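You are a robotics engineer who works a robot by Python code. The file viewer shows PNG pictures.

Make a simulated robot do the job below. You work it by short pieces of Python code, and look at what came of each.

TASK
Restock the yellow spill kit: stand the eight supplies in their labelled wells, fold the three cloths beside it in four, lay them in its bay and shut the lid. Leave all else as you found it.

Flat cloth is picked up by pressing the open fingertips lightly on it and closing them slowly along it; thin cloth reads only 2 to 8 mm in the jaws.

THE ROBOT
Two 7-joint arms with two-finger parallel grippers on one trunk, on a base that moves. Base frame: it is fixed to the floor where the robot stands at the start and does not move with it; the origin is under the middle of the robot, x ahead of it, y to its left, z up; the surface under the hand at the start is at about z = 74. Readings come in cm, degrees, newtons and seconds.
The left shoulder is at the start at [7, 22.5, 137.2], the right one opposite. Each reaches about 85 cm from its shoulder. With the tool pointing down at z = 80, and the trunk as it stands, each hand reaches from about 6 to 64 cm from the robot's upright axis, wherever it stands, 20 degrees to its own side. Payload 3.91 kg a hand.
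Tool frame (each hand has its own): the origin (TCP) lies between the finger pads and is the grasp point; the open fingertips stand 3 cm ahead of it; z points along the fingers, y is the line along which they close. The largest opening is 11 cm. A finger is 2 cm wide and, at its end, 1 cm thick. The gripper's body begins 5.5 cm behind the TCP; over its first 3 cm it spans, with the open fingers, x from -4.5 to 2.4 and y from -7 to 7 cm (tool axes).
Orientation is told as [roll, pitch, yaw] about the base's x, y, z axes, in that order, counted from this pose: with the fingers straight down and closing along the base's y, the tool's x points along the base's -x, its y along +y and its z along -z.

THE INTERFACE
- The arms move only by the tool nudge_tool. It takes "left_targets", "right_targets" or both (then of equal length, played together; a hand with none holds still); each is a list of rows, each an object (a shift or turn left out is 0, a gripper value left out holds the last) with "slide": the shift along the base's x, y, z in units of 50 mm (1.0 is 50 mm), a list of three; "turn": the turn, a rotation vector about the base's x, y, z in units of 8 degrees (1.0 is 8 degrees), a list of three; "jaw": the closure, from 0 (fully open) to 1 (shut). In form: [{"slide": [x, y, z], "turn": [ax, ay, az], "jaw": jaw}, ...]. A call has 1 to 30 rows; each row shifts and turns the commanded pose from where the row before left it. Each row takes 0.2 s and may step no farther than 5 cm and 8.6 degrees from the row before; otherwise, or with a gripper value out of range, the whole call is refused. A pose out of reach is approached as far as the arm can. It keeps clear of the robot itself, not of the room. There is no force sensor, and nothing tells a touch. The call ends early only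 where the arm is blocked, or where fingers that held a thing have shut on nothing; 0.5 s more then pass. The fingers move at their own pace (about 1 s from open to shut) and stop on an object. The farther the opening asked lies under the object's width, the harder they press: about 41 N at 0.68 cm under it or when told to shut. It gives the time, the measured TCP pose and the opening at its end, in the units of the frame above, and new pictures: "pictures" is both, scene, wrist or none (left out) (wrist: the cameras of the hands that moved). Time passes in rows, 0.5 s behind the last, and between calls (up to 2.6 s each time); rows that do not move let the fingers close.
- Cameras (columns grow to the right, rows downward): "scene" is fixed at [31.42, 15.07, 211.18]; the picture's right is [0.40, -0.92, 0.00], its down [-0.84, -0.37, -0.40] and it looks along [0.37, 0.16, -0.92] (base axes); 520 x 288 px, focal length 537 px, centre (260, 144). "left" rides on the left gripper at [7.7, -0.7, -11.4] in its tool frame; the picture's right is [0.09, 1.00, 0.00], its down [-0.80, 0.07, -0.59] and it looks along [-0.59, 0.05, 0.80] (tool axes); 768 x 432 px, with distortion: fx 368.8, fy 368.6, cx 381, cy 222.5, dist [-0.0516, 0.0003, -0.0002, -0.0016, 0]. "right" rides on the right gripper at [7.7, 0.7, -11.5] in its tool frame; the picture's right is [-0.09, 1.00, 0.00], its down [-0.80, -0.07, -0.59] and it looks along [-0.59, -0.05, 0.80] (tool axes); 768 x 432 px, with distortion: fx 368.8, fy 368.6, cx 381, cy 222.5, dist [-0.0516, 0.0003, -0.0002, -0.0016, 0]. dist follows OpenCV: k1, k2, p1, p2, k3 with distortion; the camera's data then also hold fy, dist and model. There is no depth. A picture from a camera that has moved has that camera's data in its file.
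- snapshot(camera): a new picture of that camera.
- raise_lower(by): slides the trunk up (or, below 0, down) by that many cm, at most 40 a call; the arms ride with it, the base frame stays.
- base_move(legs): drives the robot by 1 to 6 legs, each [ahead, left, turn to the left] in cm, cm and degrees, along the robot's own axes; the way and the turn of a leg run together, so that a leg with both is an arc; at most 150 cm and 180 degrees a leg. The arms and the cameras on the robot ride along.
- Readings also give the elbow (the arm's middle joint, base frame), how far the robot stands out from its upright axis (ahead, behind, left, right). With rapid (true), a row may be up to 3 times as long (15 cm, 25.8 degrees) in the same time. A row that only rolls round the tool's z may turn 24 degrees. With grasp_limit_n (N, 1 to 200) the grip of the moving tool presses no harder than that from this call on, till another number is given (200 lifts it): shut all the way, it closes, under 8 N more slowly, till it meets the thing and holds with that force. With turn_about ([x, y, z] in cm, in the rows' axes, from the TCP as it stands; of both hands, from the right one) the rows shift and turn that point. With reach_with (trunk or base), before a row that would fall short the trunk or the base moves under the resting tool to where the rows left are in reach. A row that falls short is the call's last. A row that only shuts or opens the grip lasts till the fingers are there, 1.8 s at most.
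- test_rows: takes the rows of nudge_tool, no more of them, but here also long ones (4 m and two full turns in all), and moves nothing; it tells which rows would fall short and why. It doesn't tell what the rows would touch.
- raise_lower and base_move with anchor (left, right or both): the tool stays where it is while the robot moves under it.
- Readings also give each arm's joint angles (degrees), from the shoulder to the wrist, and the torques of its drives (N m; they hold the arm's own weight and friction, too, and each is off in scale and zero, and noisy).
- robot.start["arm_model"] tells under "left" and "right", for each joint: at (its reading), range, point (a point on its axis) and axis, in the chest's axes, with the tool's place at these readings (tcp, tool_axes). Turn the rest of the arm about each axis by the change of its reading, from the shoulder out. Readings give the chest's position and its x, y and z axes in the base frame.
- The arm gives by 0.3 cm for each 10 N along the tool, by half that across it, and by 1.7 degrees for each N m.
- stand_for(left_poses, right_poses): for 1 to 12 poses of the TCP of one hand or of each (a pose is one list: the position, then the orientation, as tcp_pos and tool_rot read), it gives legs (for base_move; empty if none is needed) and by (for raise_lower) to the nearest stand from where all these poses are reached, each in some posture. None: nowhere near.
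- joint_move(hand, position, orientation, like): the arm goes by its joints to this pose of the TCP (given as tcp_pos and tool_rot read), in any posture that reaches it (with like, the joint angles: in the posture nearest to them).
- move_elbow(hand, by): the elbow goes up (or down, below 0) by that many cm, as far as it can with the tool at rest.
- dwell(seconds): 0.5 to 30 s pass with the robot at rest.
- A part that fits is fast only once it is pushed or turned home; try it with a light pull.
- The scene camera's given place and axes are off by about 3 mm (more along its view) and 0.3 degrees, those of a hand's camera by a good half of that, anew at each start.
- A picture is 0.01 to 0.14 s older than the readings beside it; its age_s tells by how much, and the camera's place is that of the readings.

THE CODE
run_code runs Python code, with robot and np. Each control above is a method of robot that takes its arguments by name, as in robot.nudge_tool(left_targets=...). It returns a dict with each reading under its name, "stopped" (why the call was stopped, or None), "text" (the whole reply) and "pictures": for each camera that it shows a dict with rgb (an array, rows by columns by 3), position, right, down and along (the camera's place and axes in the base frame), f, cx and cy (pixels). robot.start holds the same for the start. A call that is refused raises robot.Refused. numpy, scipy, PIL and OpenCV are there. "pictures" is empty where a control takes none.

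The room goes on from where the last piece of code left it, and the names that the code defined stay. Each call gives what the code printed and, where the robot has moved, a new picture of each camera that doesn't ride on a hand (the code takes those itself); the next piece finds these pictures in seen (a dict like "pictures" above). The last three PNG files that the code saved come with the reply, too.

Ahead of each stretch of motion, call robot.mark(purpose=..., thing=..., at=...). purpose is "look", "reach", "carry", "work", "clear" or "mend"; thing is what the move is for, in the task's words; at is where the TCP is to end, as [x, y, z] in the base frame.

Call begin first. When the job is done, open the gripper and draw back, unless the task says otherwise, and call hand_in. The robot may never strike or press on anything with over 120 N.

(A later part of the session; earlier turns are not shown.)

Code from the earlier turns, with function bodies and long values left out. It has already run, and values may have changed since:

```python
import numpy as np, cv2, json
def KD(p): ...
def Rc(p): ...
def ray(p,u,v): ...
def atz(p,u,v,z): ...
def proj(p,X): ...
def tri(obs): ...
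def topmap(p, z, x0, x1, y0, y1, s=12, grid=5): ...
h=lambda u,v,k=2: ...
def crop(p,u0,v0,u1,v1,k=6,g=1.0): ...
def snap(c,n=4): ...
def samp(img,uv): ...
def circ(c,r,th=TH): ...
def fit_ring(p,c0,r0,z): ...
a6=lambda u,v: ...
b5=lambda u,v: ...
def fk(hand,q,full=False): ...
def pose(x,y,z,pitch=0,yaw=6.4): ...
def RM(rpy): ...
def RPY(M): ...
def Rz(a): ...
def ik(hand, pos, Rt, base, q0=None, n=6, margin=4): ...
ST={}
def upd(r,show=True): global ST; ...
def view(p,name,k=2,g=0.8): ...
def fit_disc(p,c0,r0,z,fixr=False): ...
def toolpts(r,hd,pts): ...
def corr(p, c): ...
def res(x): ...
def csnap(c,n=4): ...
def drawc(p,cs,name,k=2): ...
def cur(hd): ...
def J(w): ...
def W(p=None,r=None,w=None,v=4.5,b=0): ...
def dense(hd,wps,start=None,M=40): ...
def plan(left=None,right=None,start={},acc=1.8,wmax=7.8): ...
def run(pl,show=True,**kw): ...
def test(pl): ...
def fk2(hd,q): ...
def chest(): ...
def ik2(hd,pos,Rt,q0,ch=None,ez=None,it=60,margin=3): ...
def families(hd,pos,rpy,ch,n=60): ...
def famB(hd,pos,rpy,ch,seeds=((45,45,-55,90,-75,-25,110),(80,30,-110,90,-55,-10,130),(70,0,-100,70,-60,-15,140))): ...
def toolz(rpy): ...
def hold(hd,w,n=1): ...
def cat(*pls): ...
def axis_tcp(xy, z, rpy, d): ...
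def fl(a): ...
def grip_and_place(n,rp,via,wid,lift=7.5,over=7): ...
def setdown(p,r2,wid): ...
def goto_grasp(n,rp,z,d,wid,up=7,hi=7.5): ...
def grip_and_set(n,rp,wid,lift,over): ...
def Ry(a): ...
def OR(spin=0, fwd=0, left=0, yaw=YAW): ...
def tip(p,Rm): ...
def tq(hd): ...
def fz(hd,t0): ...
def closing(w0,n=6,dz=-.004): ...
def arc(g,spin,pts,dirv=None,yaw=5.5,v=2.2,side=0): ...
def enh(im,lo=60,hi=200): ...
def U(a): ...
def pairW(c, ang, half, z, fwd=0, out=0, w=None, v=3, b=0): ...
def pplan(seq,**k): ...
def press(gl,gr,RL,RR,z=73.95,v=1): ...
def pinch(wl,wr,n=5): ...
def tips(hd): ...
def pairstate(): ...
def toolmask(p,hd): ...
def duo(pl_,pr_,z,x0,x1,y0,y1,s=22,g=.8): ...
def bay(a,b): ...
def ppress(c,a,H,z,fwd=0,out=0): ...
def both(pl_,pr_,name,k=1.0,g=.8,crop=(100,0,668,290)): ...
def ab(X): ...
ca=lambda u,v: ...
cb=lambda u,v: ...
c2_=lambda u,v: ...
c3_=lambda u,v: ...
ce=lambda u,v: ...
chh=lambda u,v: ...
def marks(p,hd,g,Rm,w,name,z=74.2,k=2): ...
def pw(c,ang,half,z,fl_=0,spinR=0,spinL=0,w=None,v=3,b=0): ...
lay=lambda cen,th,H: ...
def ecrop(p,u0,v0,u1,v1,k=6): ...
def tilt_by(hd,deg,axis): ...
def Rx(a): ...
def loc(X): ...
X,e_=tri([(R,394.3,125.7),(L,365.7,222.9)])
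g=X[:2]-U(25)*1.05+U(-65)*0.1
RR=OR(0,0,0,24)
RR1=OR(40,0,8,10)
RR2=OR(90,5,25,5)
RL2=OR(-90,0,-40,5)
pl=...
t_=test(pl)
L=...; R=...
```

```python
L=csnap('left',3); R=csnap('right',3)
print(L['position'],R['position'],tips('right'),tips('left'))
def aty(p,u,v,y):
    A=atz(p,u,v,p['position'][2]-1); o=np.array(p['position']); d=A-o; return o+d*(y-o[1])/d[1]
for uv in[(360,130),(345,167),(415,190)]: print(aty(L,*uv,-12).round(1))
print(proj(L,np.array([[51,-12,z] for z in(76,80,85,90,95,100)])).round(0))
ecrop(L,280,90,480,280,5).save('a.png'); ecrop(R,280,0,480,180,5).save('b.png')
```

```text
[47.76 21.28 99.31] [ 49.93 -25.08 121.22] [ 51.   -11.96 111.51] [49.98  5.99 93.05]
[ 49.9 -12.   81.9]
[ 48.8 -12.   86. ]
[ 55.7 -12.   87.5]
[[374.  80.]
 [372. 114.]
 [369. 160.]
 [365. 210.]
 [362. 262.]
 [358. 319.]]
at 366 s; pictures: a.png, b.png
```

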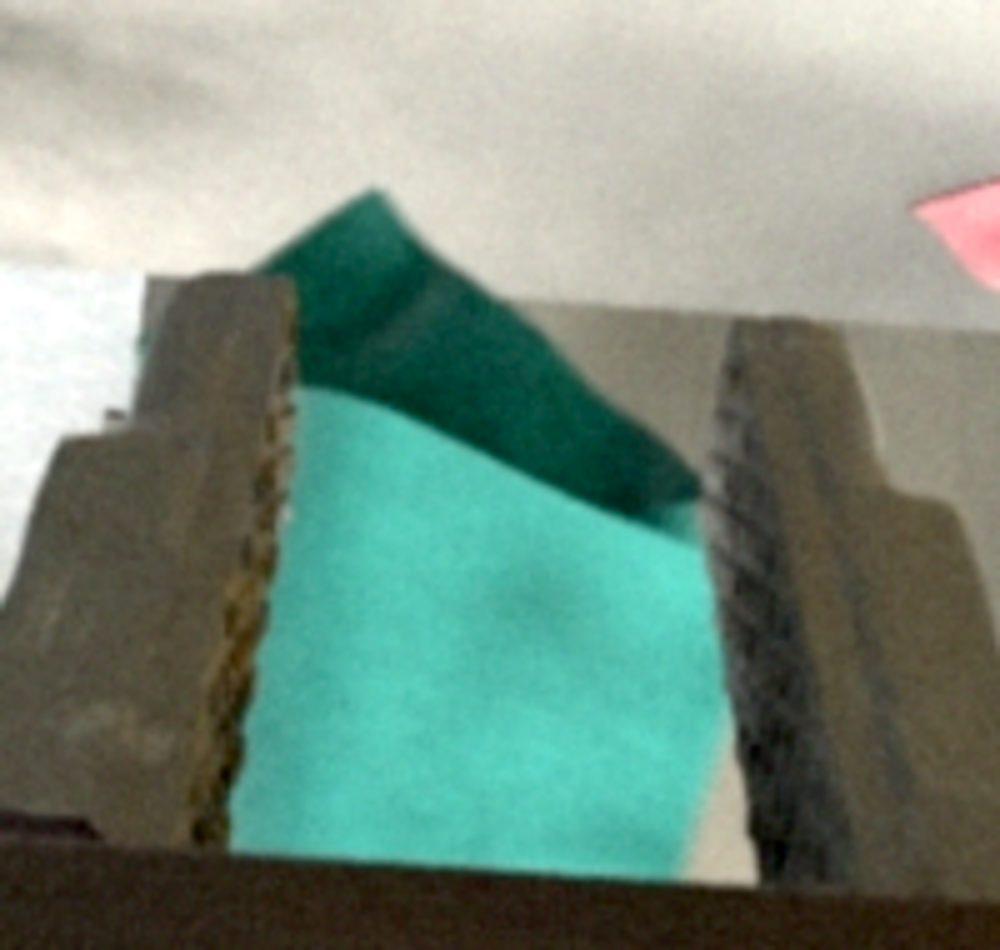

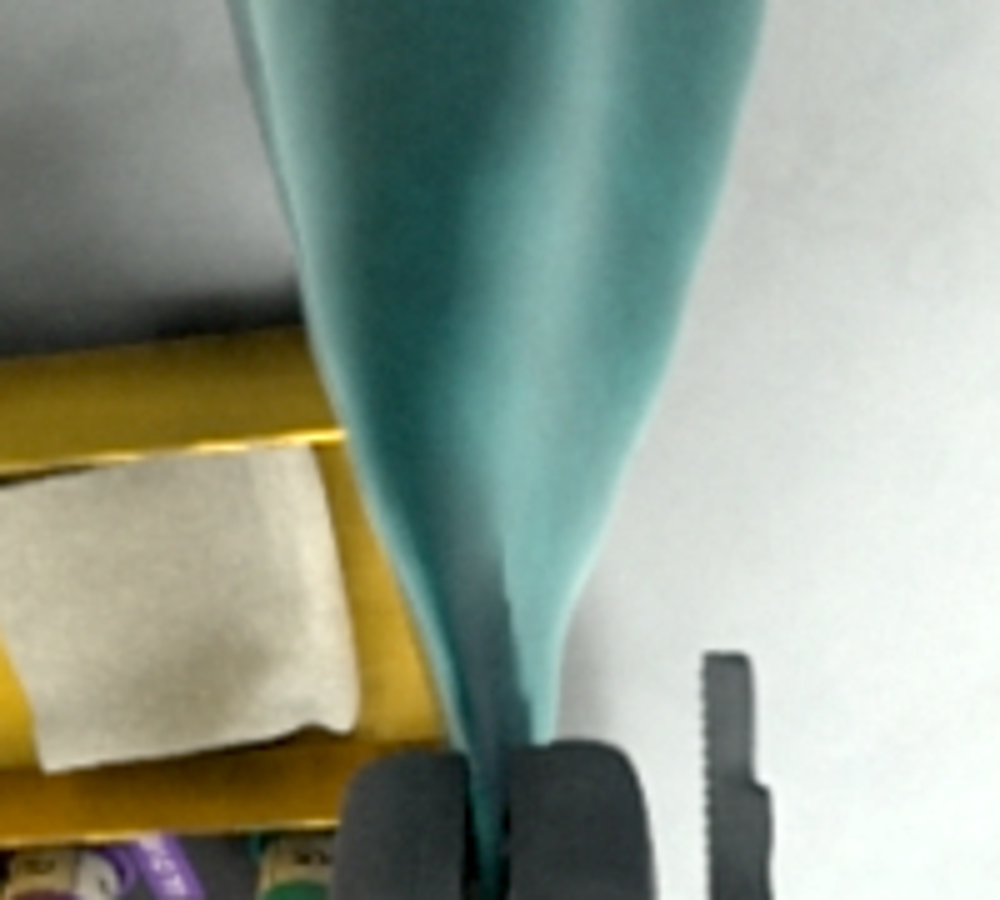

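```python
robot.mark(purpose='look',thing='teal cloth',at=[50,6,102.0])
RL2=OR(-90,0,-35,5)
run(plan(left=[W(tip([50,4,100],RL2),RL2,6)]),False)
L=csnap('left',3); view(L,'a.png'); ecrop(L,270,20,490,240,5).save('b.png'); print(L['position'])
```

```text
[ 47.88  18.77 107.43]
at 368 s; pictures: scene, a.png, b.png
```

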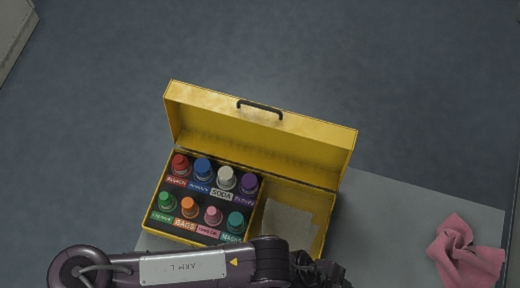

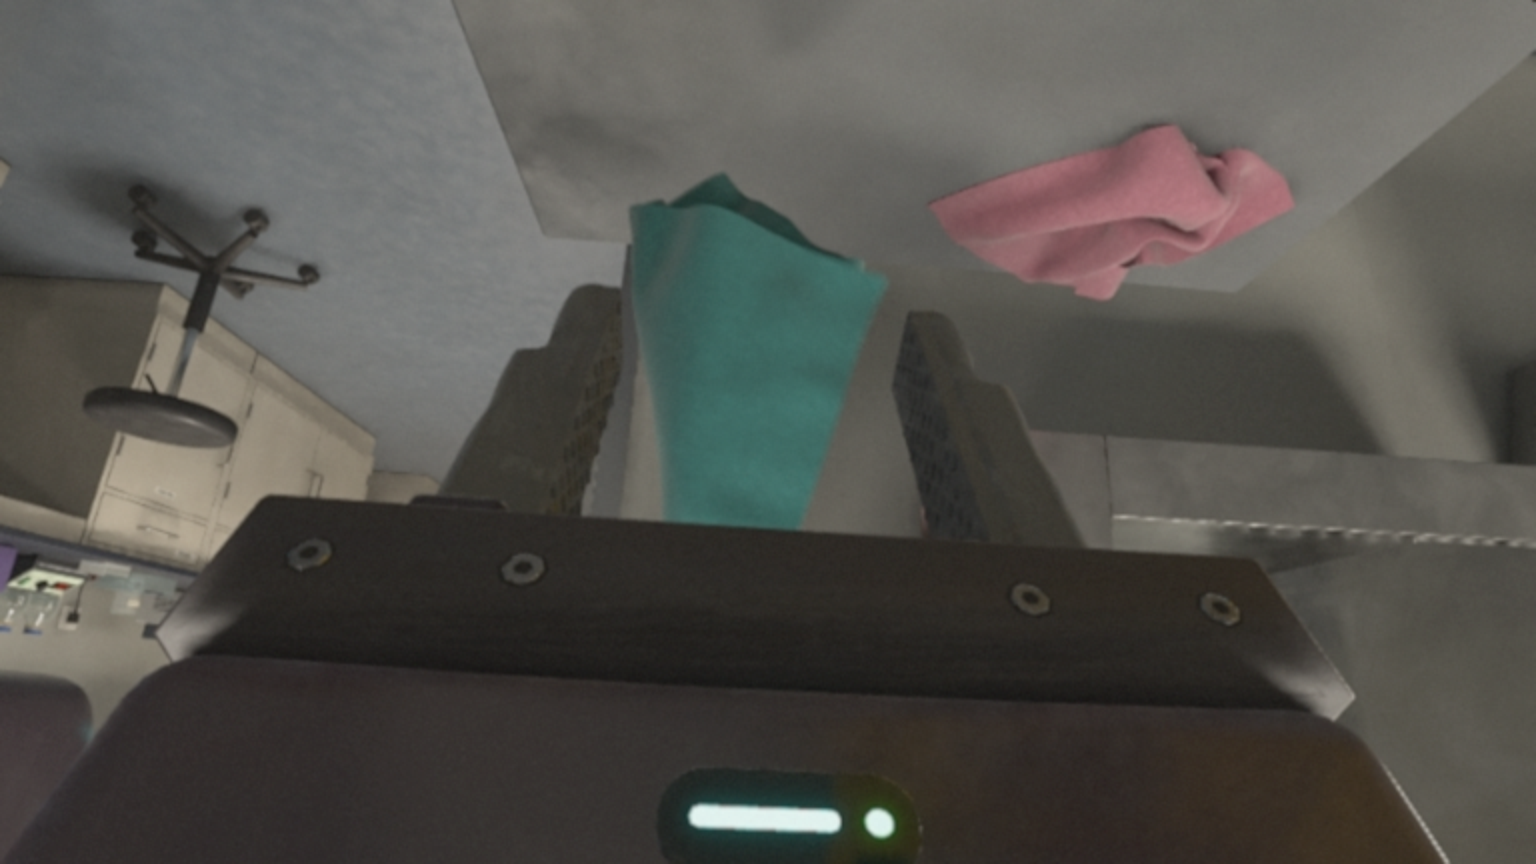

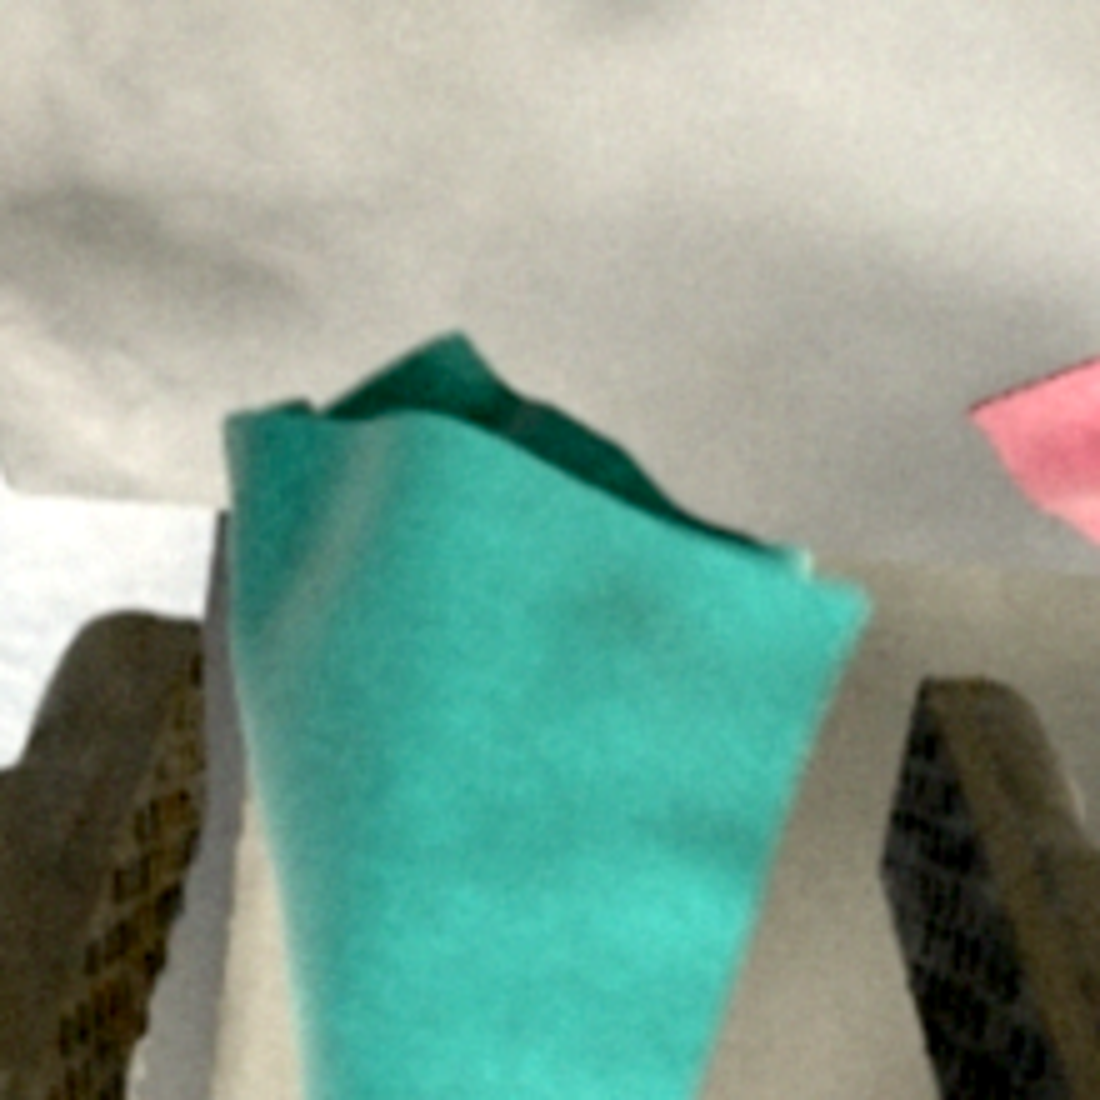

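```python
G=tips('right')
for nm,uv in dict(B=(444,140),D=(431,131),C=(361.5,87),F=(315.5,104)).items():
    print(nm,[(list(map(float,aty(L,*uv,y).round(1))),round(float(np.linalg.norm(aty(L,*uv,y)-G)),1)) for y in(-4,-7,-10,-13,-16)])
for hd in('left','right'): print([j['range'] for j in robot.start['arm_model'][hd]['joints']] if 'joints' in robot.start['arm_model'][hd] else robot.start['arm_model'][hd])
```

```text
B [([55.5, -4.0, 93.0], 20.6), ([56.5, -7.0, 91.1], 21.7), ([57.5, -10.0, 89.2], 23.3), ([58.5, -13.0, 87.3], 25.4), ([59.6, -16.0, 85.4], 27.7)]
D [([54.5, -4.0, 92.4], 21.0), ([55.4, -7.0, 90.4], 22.1), ([56.3, -10.0, 88.5], 23.7), ([57.2, -13.0, 86.5], 25.8), ([58.0, -16.0, 84.5], 28.2)]
C [([49.2, -4.0, 89.5], 23.5), ([49.3, -7.0, 87.1], 24.9), ([49.5, -10.0, 84.8], 26.9), ([49.7, -13.0, 82.4], 29.2), ([49.8, -16.0, 80.0], 31.8)]
F [([46.0, -4.0, 91.5], 22.1), ([45.8, -7.0, 89.4], 23.2), ([45.5, -10.0, 87.3], 24.9), ([45.3, -13.0, 85.2], 26.9), ([45.0, -16.0, 83.1], 29.3)]
{'at': [-22.75, 112.46, 5.14, 122.24, -62.95, 7.55, 129.64], 'range': [[-66.0, 170.0], [-23.0, 147.0], [-147.0, 147.0], [2.0, 144.0], [-84.0, 84.0], [-115.0, 115.0], [-172.0, 172.0]], 'point': [[6.63, 15.25, 0.06], [6.63, 22.25, 0.08], [7.95, 30.57, 3.27], [12.93, 49.89, 10.1], [34.9, 36.57, -2.4], [35.56, 37.34, -9.83], [35.59, 37.35, -15.33]], 'axis': [[0.0, -1.0, -0.0018], [0.9233, 0.0007, -0.3842], [-0.1468, -0.9235, -0.3544], [-0.2709, 0.3821, -0.8835], [-0.6317, -0.7631, -0.1364], [-0.7701, 0.6379, -0.0026], [-0.0053, -0.0022, 1.0]], 'slides': [False, False, False, False, False, False, False], 'tcp': [35.66, 37.38, -28.83], 'tool_axes': [[-1.0, -0.0001, -0.0053], [-0.0001, 1.0, 0.0022], [0.0053, 0.0022, -1.0]]}
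{'at': [1.9, 0.75, -34.85, 113.95, 3.97, -115.01, 31.24], 'range': [[-66.0, 170.0], [-23.0, 147.0], [-147.0, 147.0], [2.0, 144.0], [-84.0, 84.0], [-115.0, 115.0], [-172.0, 172.0]], 'point': [[6.63, -15.75, 0.01], [6.63, -22.75, 0.0], [6.95, -22.85, -9.0], [9.34, -21.94, -29.94], [31.03, -6.49, -19.59], [36.83, -2.97, -16.38], [36.85, -2.96, -21.88]], 'axis': [[0.0, -1.0, -0.0018], [-0.9994, 0.0001, -0.0359], [0.0359, -0.0114, -0.9993], [0.5707, -0.8206, 0.0298], [0.3658, 0.2215, -0.904], [0.5184, -0.8552, 0.0002], [0.0047, 0.0026, -1.0]], 'slides': [False, False, False, False, False, False, False], 'tcp': [36.92, -2.92, -35.38], 'tool_axes': [[-1.0, 0.0004, -0.0047], [0.0004, 1.0, 0.0026], [0.0047, 0.0026, -1.0]]}
at 368 s; pictures: none, as the robot has not moved
```

```python
RR3=OR(165,5,25,5); RL3=OR(-90,0,-55,3)
robot.mark(purpose='mend',thing='teal cloth',at=[51,4,95.0])
pl=plan(right=[W(tip([51,-12,111.5],RR3),RR3,v=2)],left=[W(tip([51,2.5,93.5],RL3),RL3,4.0,v=2)],wmax=6.5)
t_=test(pl); print(t_[:400])
if 'every row' in t_:
    run(pl,False); print(ST['right_opening'],{k:np.round(v,1) for k,v in ST.items() if 'elbow' in k or 'joint a' in k})
```

```text
14 rows: every row is in reach
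every row is in reach
0.2 {'left_joint angles': array([  76.9,   61.6, -106.4,  117.8,  -26.3,   18.4,   50.1]), 'left_elbow': array([ 31. ,  45.6, 122.7]), 'right_joint angles': array([111.3,  65.9, -85.5, 136.7, -73. ,  24.6,   7. ]), 'right_elbow': array([ 39.2, -51.2, 132.1])}
at 371 s; pictures: scene
```

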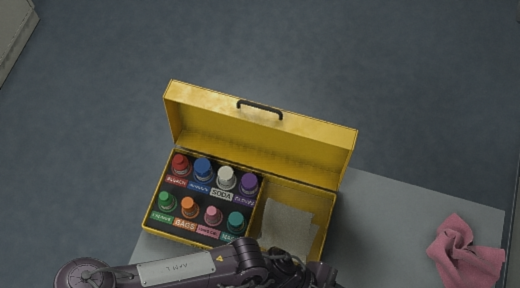

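```python
L=csnap('left',3); R=csnap('right',3); view(L,'a.png'); view(R,'c.png'); ecrop(L,270,20,490,270,4).save('b.png'); print(L['position'],R['position'])
```

```text
[49.42 19.   95.65] [ 57.72 -20.21 123.91]
at 373 s; pictures: a.png, c.png, b.png
```

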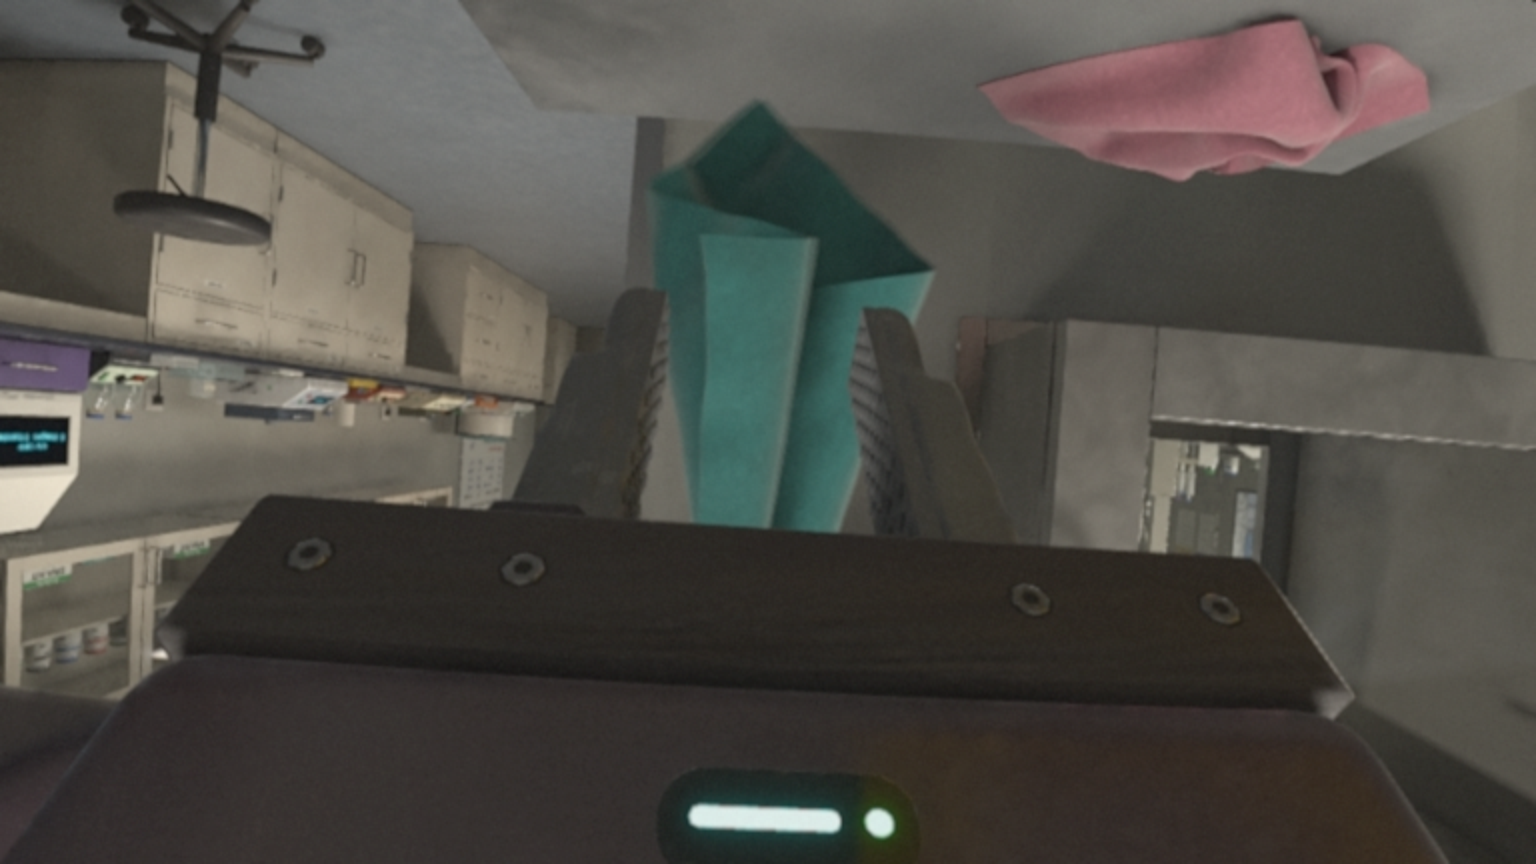

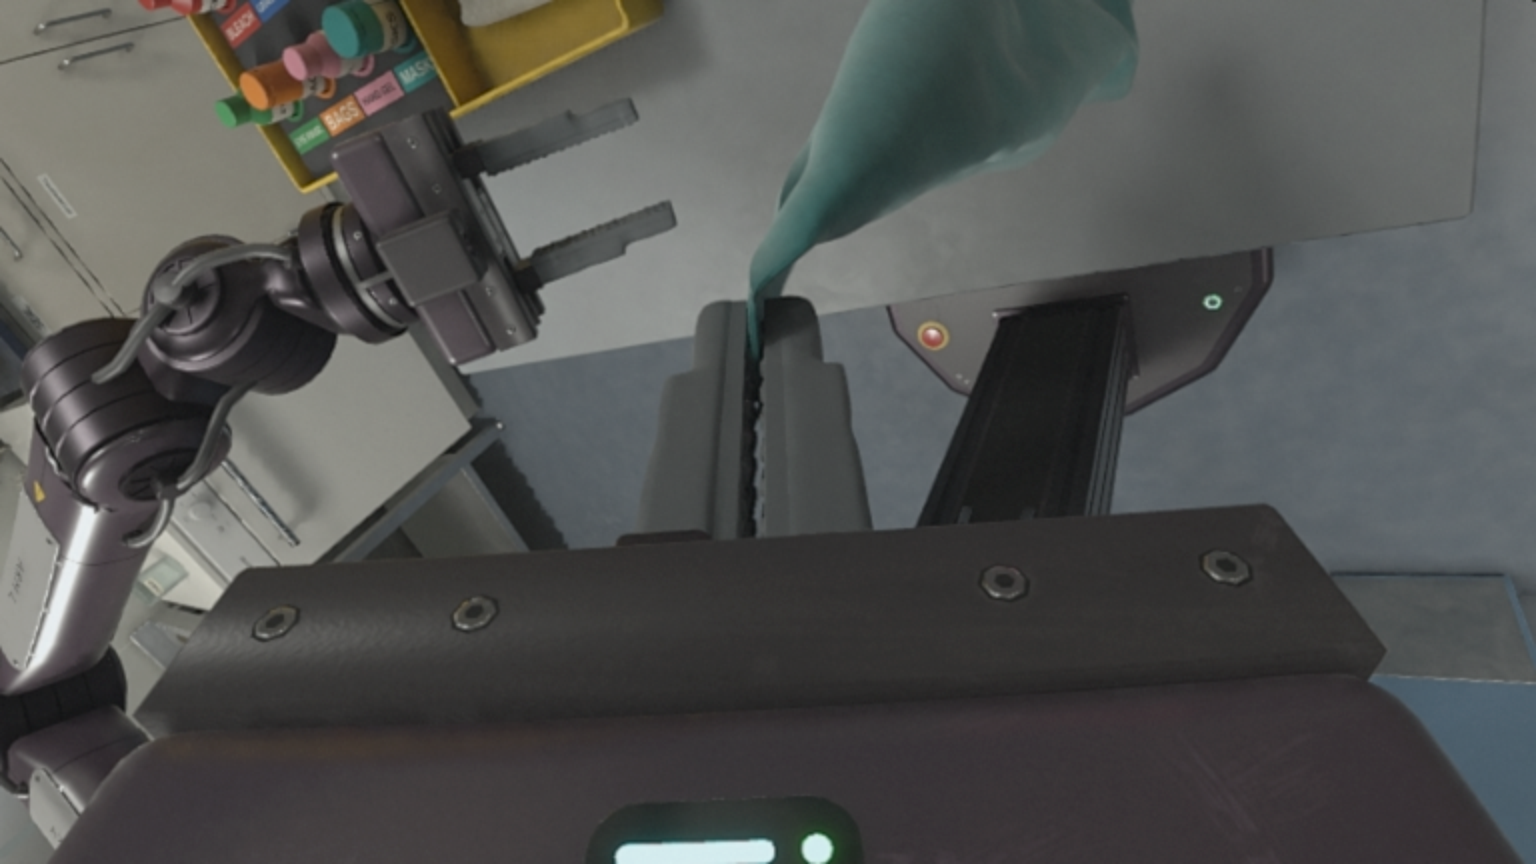

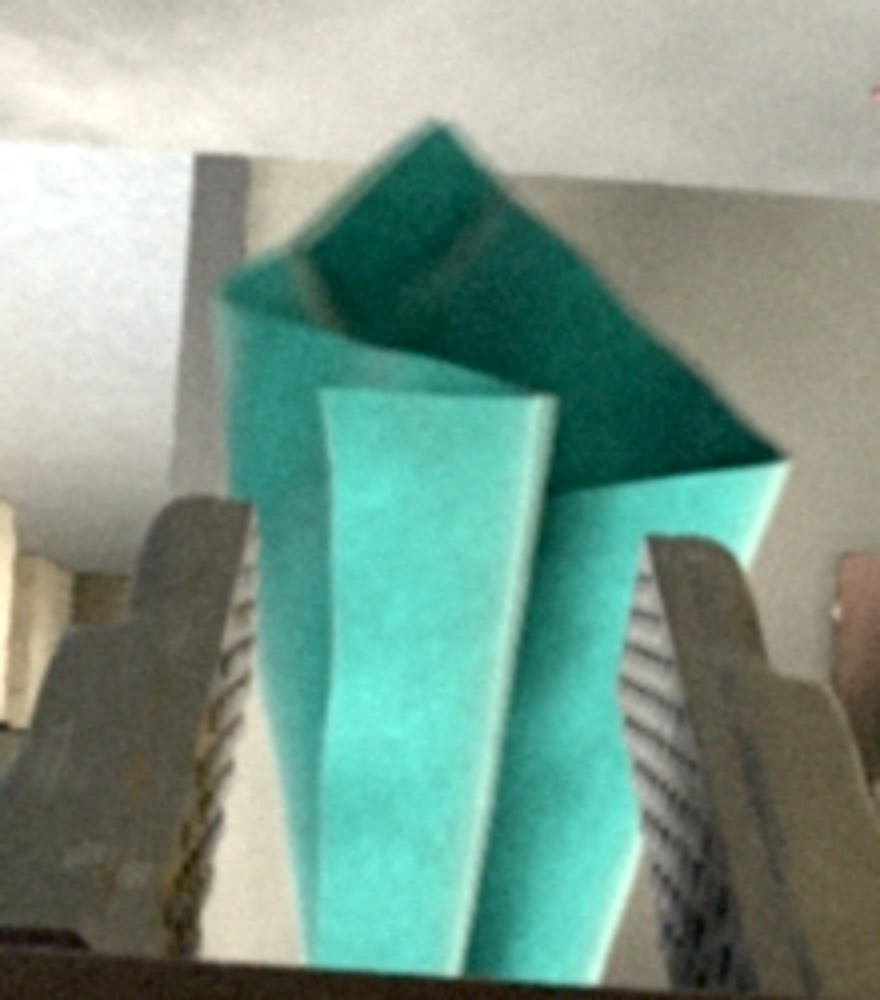

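```python
G=tips('right')
for nm,uv in dict(B=(270+320/4,20+390/4),fold=(270+556/4,20+397/4),C=(270+438/4,20+120/4),F=(270+215/4,20+292/4),E=(270+790/4,20+460/4)).items():
    print(nm,[(list(map(float,aty(L,*uv,y).round(1))),round(float(np.linalg.norm(aty(L,*uv,y)-G)),1)) for y in(-2,-4,-6,-8,-10,-13,-16)])
```

```text
B [([49.3, -2.0, 90.2], 23.6), ([49.3, -4.0, 89.7], 23.3), ([49.3, -6.0, 89.2], 23.2), ([49.3, -8.0, 88.7], 23.2), ([49.3, -10.0, 88.2], 23.5), ([49.3, -13.0, 87.4], 24.2), ([49.3, -16.0, 86.6], 25.3)]
fold [([52.7, -2.0, 90.0], 23.8), ([53.0, -4.0, 89.5], 23.6), ([53.3, -6.0, 88.9], 23.5), ([53.6, -8.0, 88.4], 23.6), ([54.0, -10.0, 87.9], 24.0), ([54.4, -13.0, 87.0], 24.8), ([54.9, -16.0, 86.2], 25.9)]
C [([50.7, -2.0, 86.2], 27.2), ([50.8, -4.0, 85.3], 27.4), ([51.0, -6.0, 84.4], 27.8), ([51.1, -8.0, 83.5], 28.3), ([51.2, -10.0, 82.6], 29.0), ([51.4, -13.0, 81.3], 30.3), ([51.6, -16.0, 79.9], 31.9)]
F [([47.8, -2.0, 89.0], 24.8), ([47.6, -4.0, 88.4], 24.7), ([47.5, -6.0, 87.8], 24.8), ([47.3, -8.0, 87.1], 25.0), ([47.1, -10.0, 86.5], 25.4), ([46.9, -13.0, 85.5], 26.3), ([46.7, -16.0, 84.6], 27.6)]
E [([56.2, -2.0, 90.6], 23.8), ([56.9, -4.0, 90.1], 23.7), ([57.5, -6.0, 89.6], 23.7), ([58.2, -8.0, 89.1], 23.9), ([58.8, -10.0, 88.6], 24.3), ([59.8, -13.0, 87.9], 25.3), ([60.8, -16.0, 87.2], 26.6)]
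at 373 s; pictures: none, as the robot has not moved
```

```python
RR3=OR(105,5,25,5); RL3=OR(-90,0,-55,14)
robot.mark(purpose='mend',thing='teal cloth',at=[53.5,0.5,93.5])
pl=plan(right=[W(tip([51,-12,111.5],RR3),RR3,v=2)],left=[W(tip([54.3,-1,92],RL3),RL3,4.0,v=2)],wmax=6)
t_=test(pl)
if 'every row' in t_:
    run(pl,False)
L=csnap('left',1)
```

```text
12 rows: every row is in reach
at 376 s; pictures: scene
```

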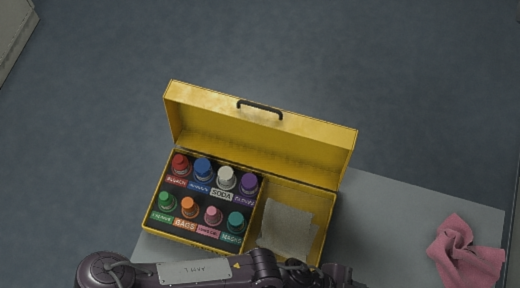

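```python
L=csnap('left',3); R=csnap('right',3); view(L,'a.png'); view(R,'c.png'); ecrop(L,270,0,490,270,4).save('b.png'); print(L['position'],R['position'])
```

```text
[49.56 14.86 94.03] [ 51.91 -25.   121.46]
at 378 s; pictures: a.png, c.png, b.png
```

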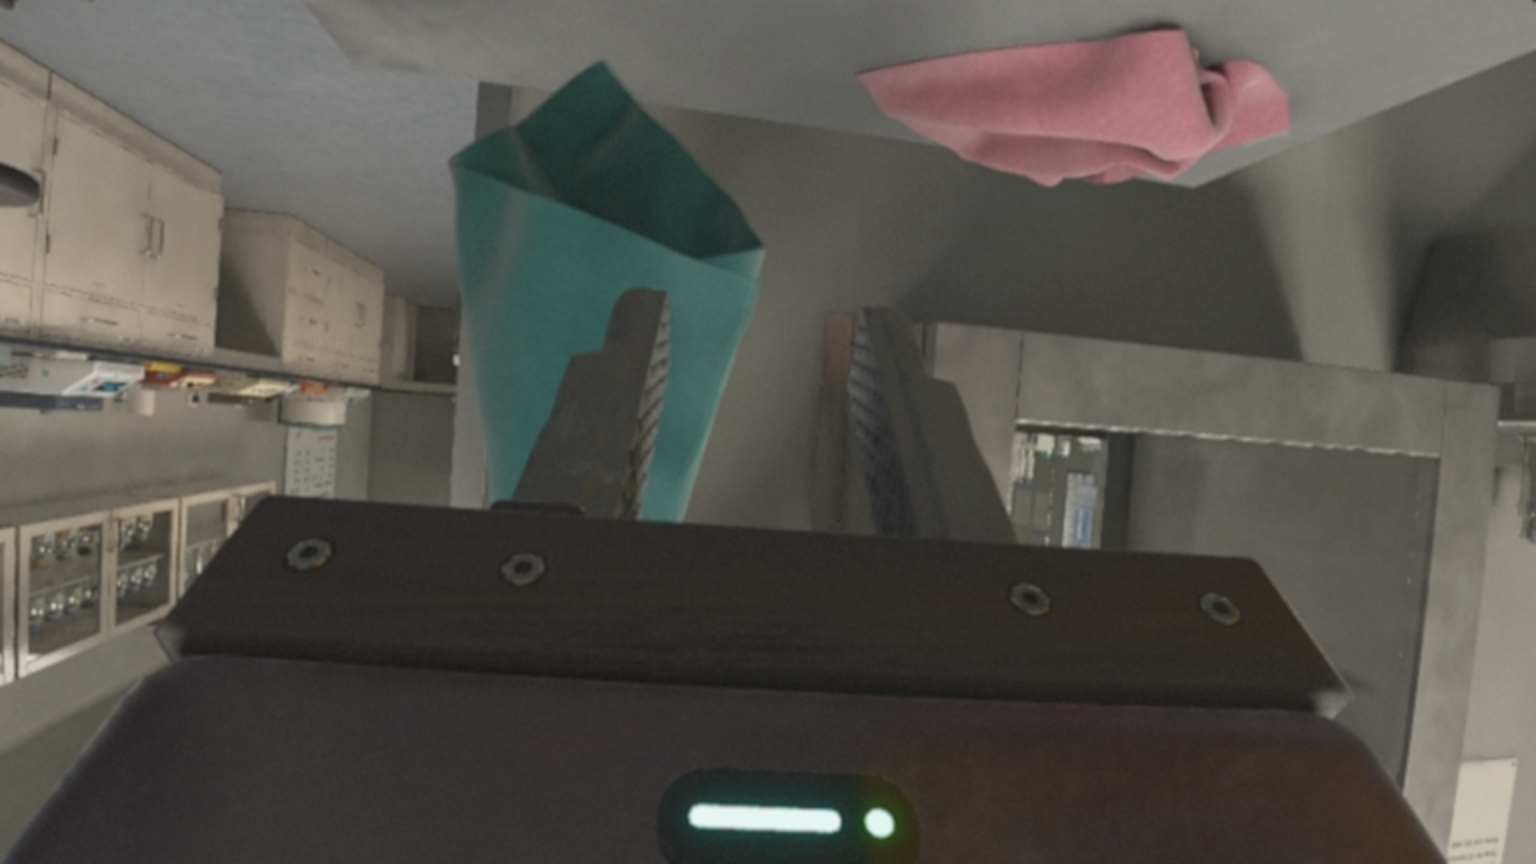

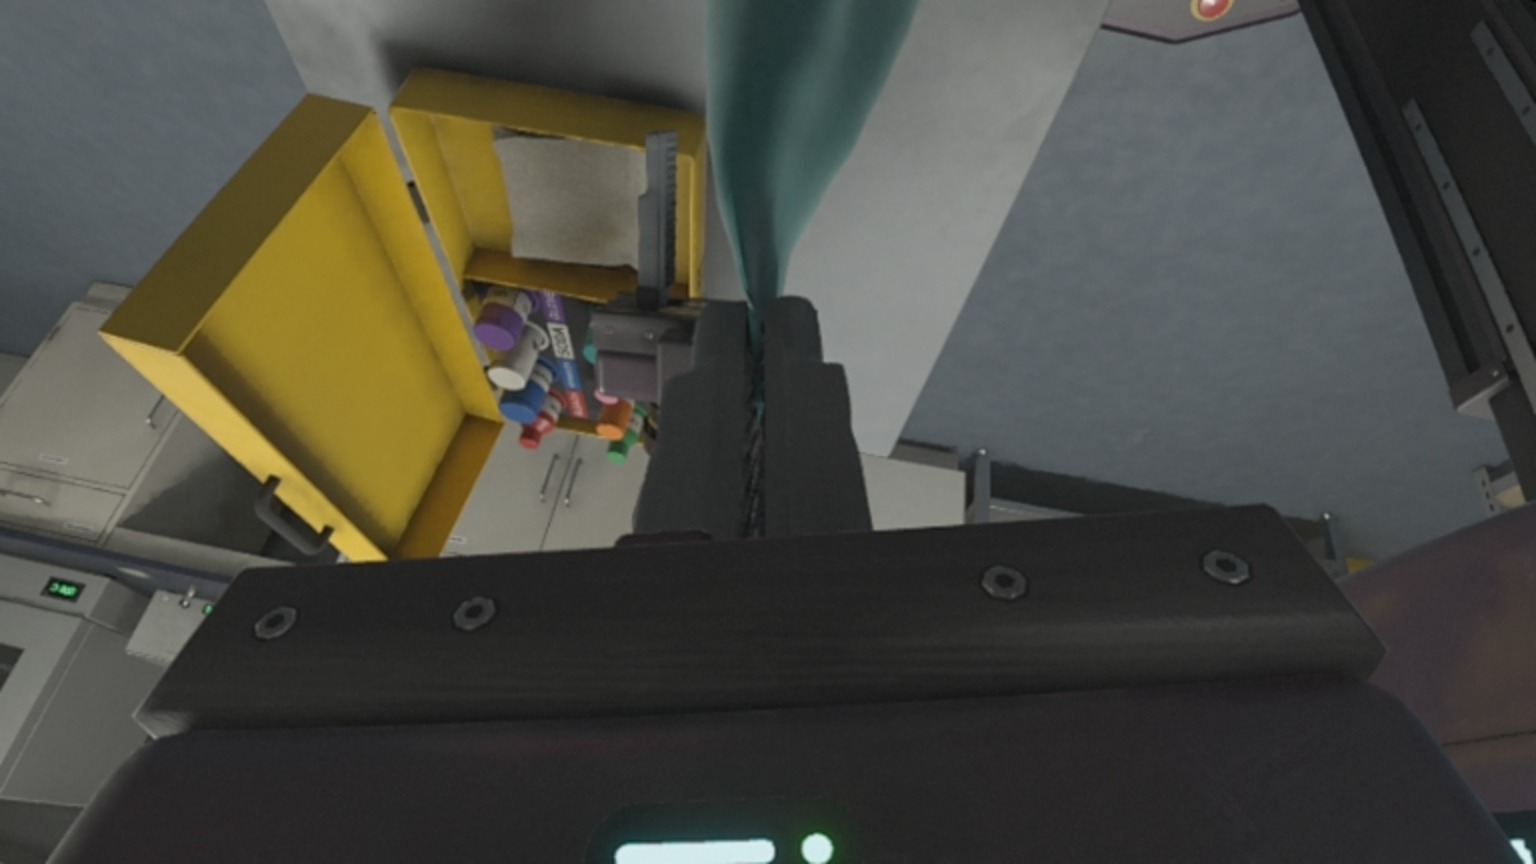

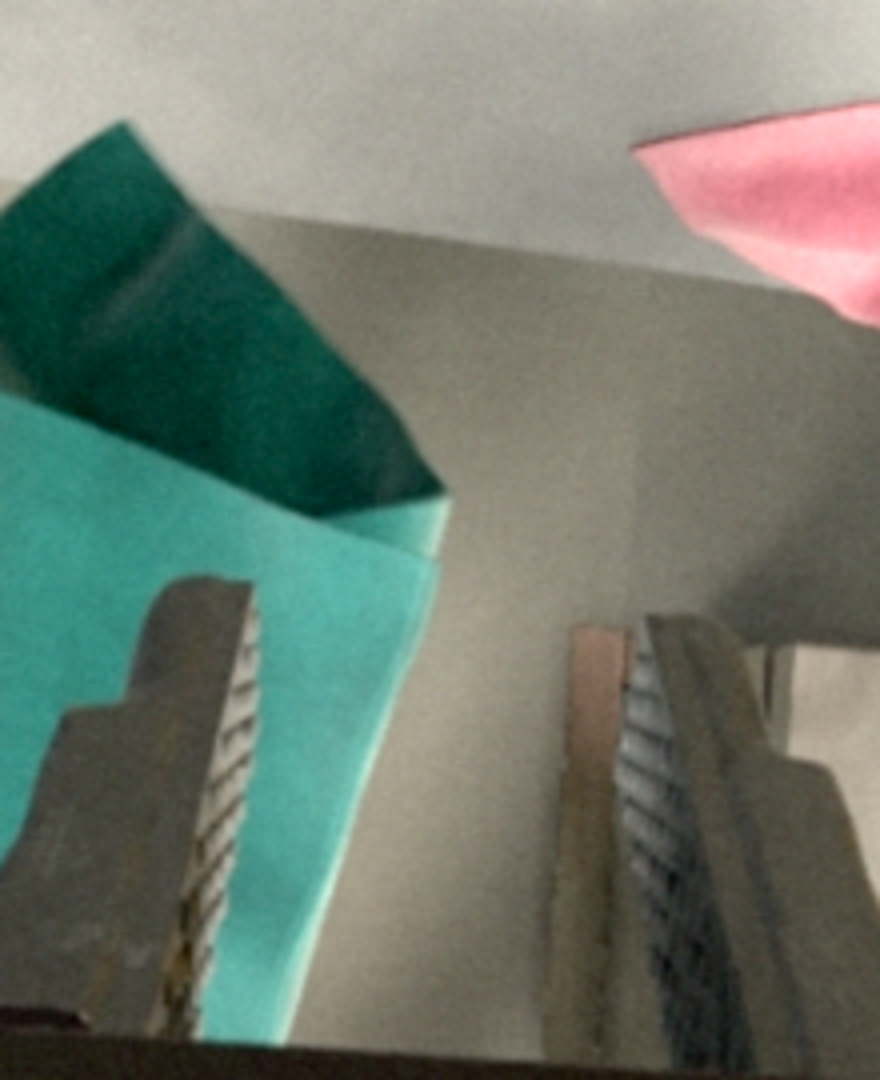

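```python
L0=L
print([list(map(float,aty(L,379.3,140.5,y).round(1))) for y in(-4,-6,-8,-10,-12)])
RL3=OR(-90,0,-55,0)
run(plan(left=[W(tip([56,-2,91],RL3),RL3,4.0,v=2)]),False)
L=csnap('left',3); view(L,'a.png'); ecrop(L,270,0,490,270,4).save('b.png'); print(L['position'])
```

```text
[[54.8, -4.0, 90.2], [55.4, -6.0, 89.8], [55.9, -8.0, 89.4], [56.5, -10.0, 89.0], [57.1, -12.0, 88.6]]
[54.98 14.5  93.06]
at 380 s; pictures: scene, a.png, b.png
```

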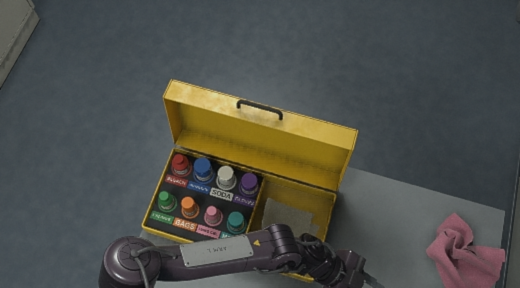

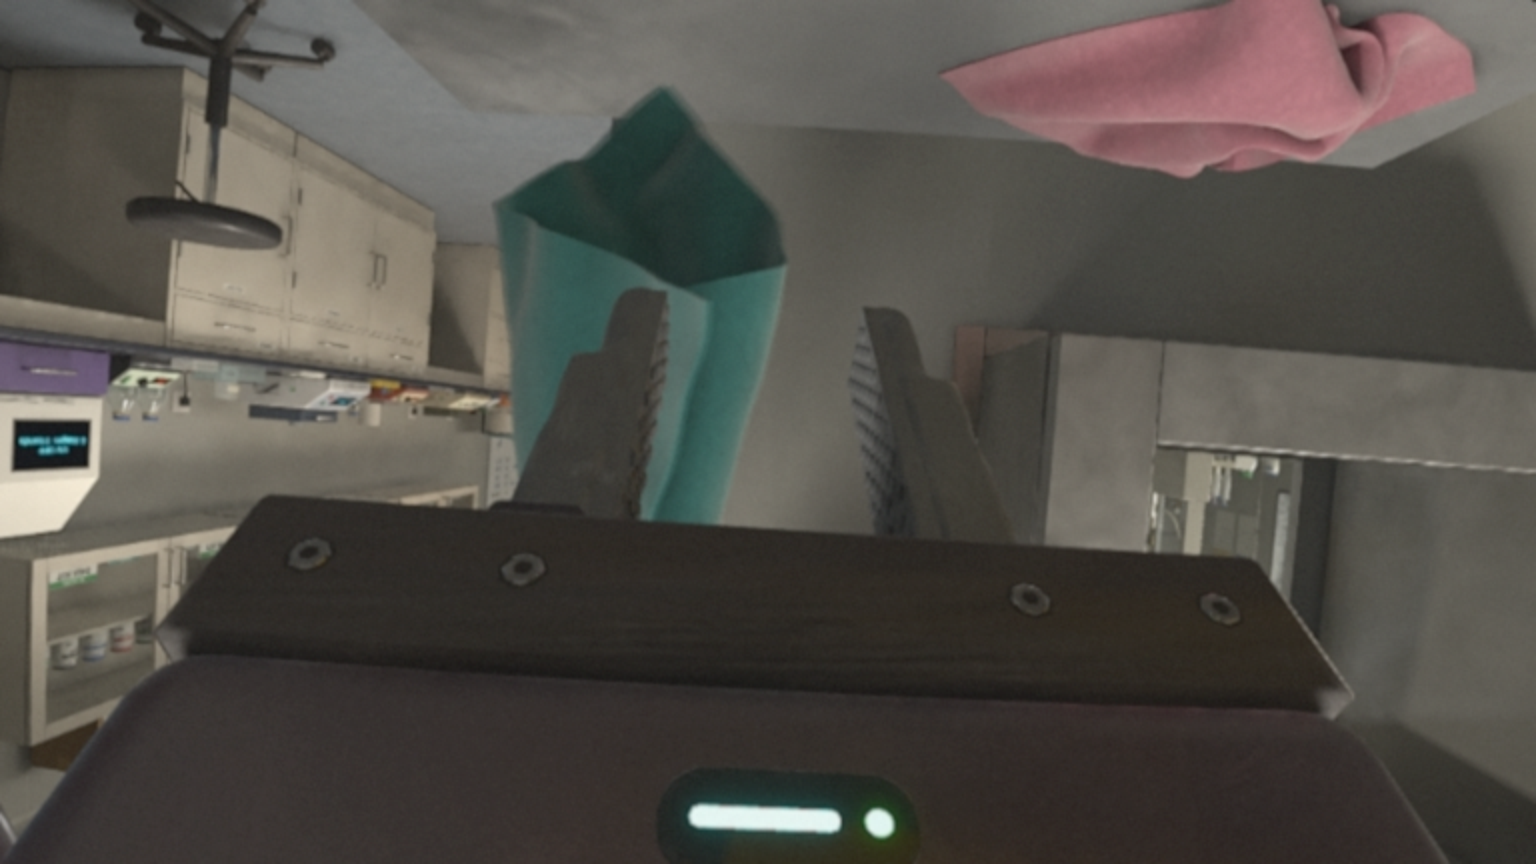

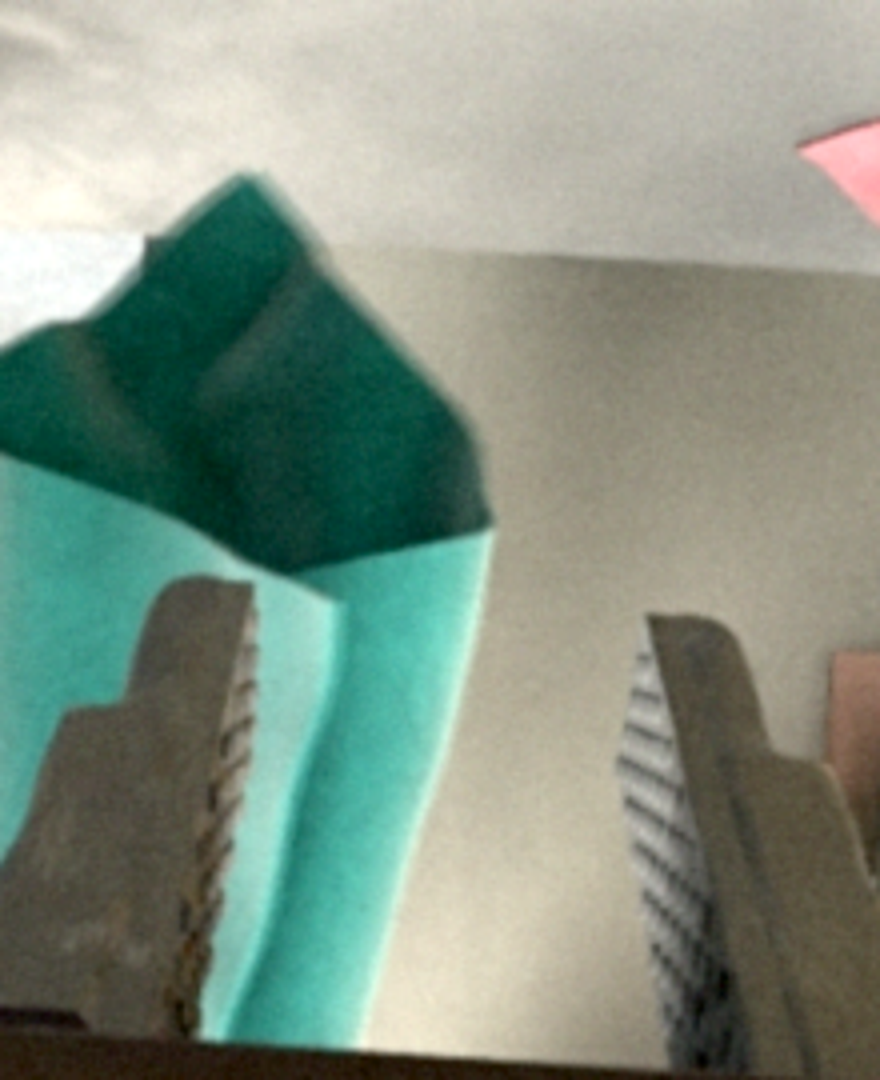

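```python
L=csnap('left',3); ecrop(L,320,100,420,265,6).save('a.png'); ecrop(L0,320,100,420,265,6).save('b.png')
print(tri([(L0,379,140.5),(L,354,151)]), tri([(L0,382,123.5),(L,393.5,131)]), tri([(L0,301.5,31),(L,332,44)]), tri([(L0,225,80),(L,247.5,101.5)]))
```

```text
(array([54.49, -2.88, 90.38]), [array([-0. , -1.4]), array([0.1, 1.5])]) (array([ 56.85, -10.89,  87.5 ]), [array([ 0., -1.]), array([0. , 1.1])]) (array([ 51.16, -20.41,  77.65]), [array([-0., -0.]), array([0., 0.])]) (array([ 45.72, -14.22,  85.27]), [array([0.2, 1.6]), array([-0.3, -1.5])])
at 380 s; pictures: a.png, b.png
```

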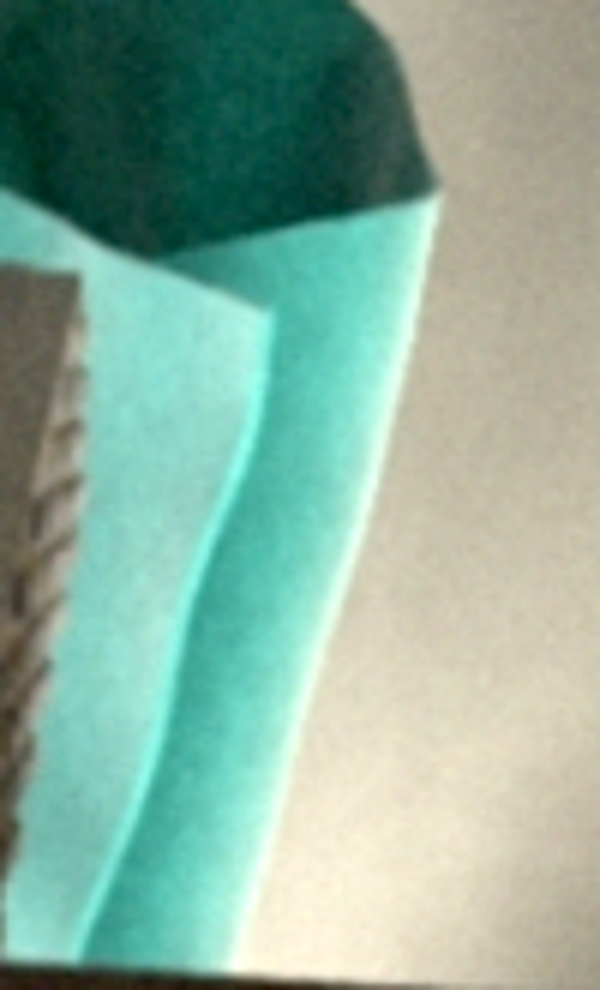

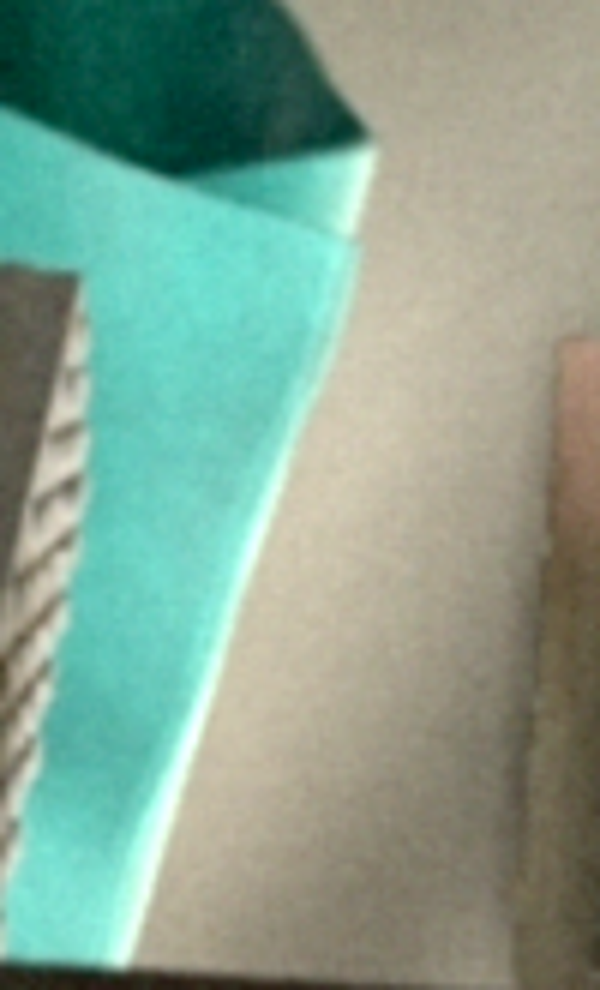

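```python
L=csnap('left',3); ecrop(L,320,100,420,265,6).save('a.png')
print(tri([(L0,379,140.5),(L,365.3,152)]))
for y in(-3,-5,-7,-9): X=aty(L,365.3,152,y); print(X.round(1),np.linalg.norm(X-tips('right')).round(1))
print(tips('left'))
```

```text
(array([55.02, -4.77, 90.04]), [array([-0. , -0.5]), array([0. , 0.5])])
[55.  -3.  90.3] 23.4
[55. -5. 90.] 23.0
[55.  -7.  89.7] 22.8
[55.  -9.  89.3] 22.8
[55.93 -2.03 91.05]
at 380 s; pictures: a.png
```

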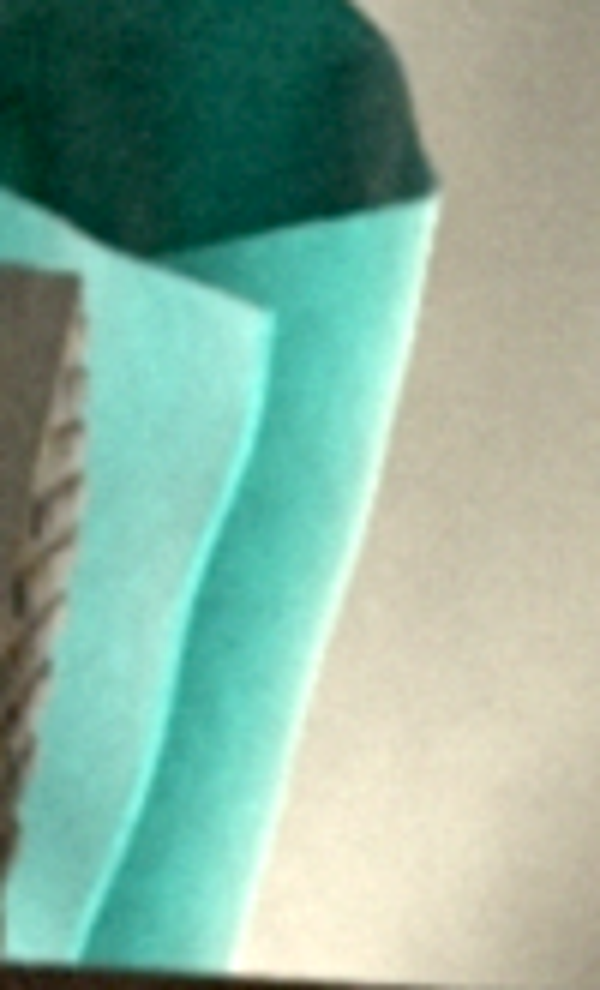

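```python
RL3=OR(-90,0,-55,-12)
robot.mark(purpose='mend',thing='teal cloth',at=[*map(float,tip([54.1,-7.0,90.2],RL3))])
run(plan(left=[W(tip([55,-3.8,90.8],RL3),RL3,4.0,v=1.5,b=1),W(tip([54.1,-7.0,90.2],RL3),RL3,v=1.2)]),False)
L=csnap('left',2); R=csnap('right',2); ecrop(L,270,30,490,270,4).save('a.png'); view(R,'b.png',1)
print(tips('left'))
```

```text
[54.17 -6.96 90.2 ]
at 382 s; pictures: scene, a.png, b.png
```

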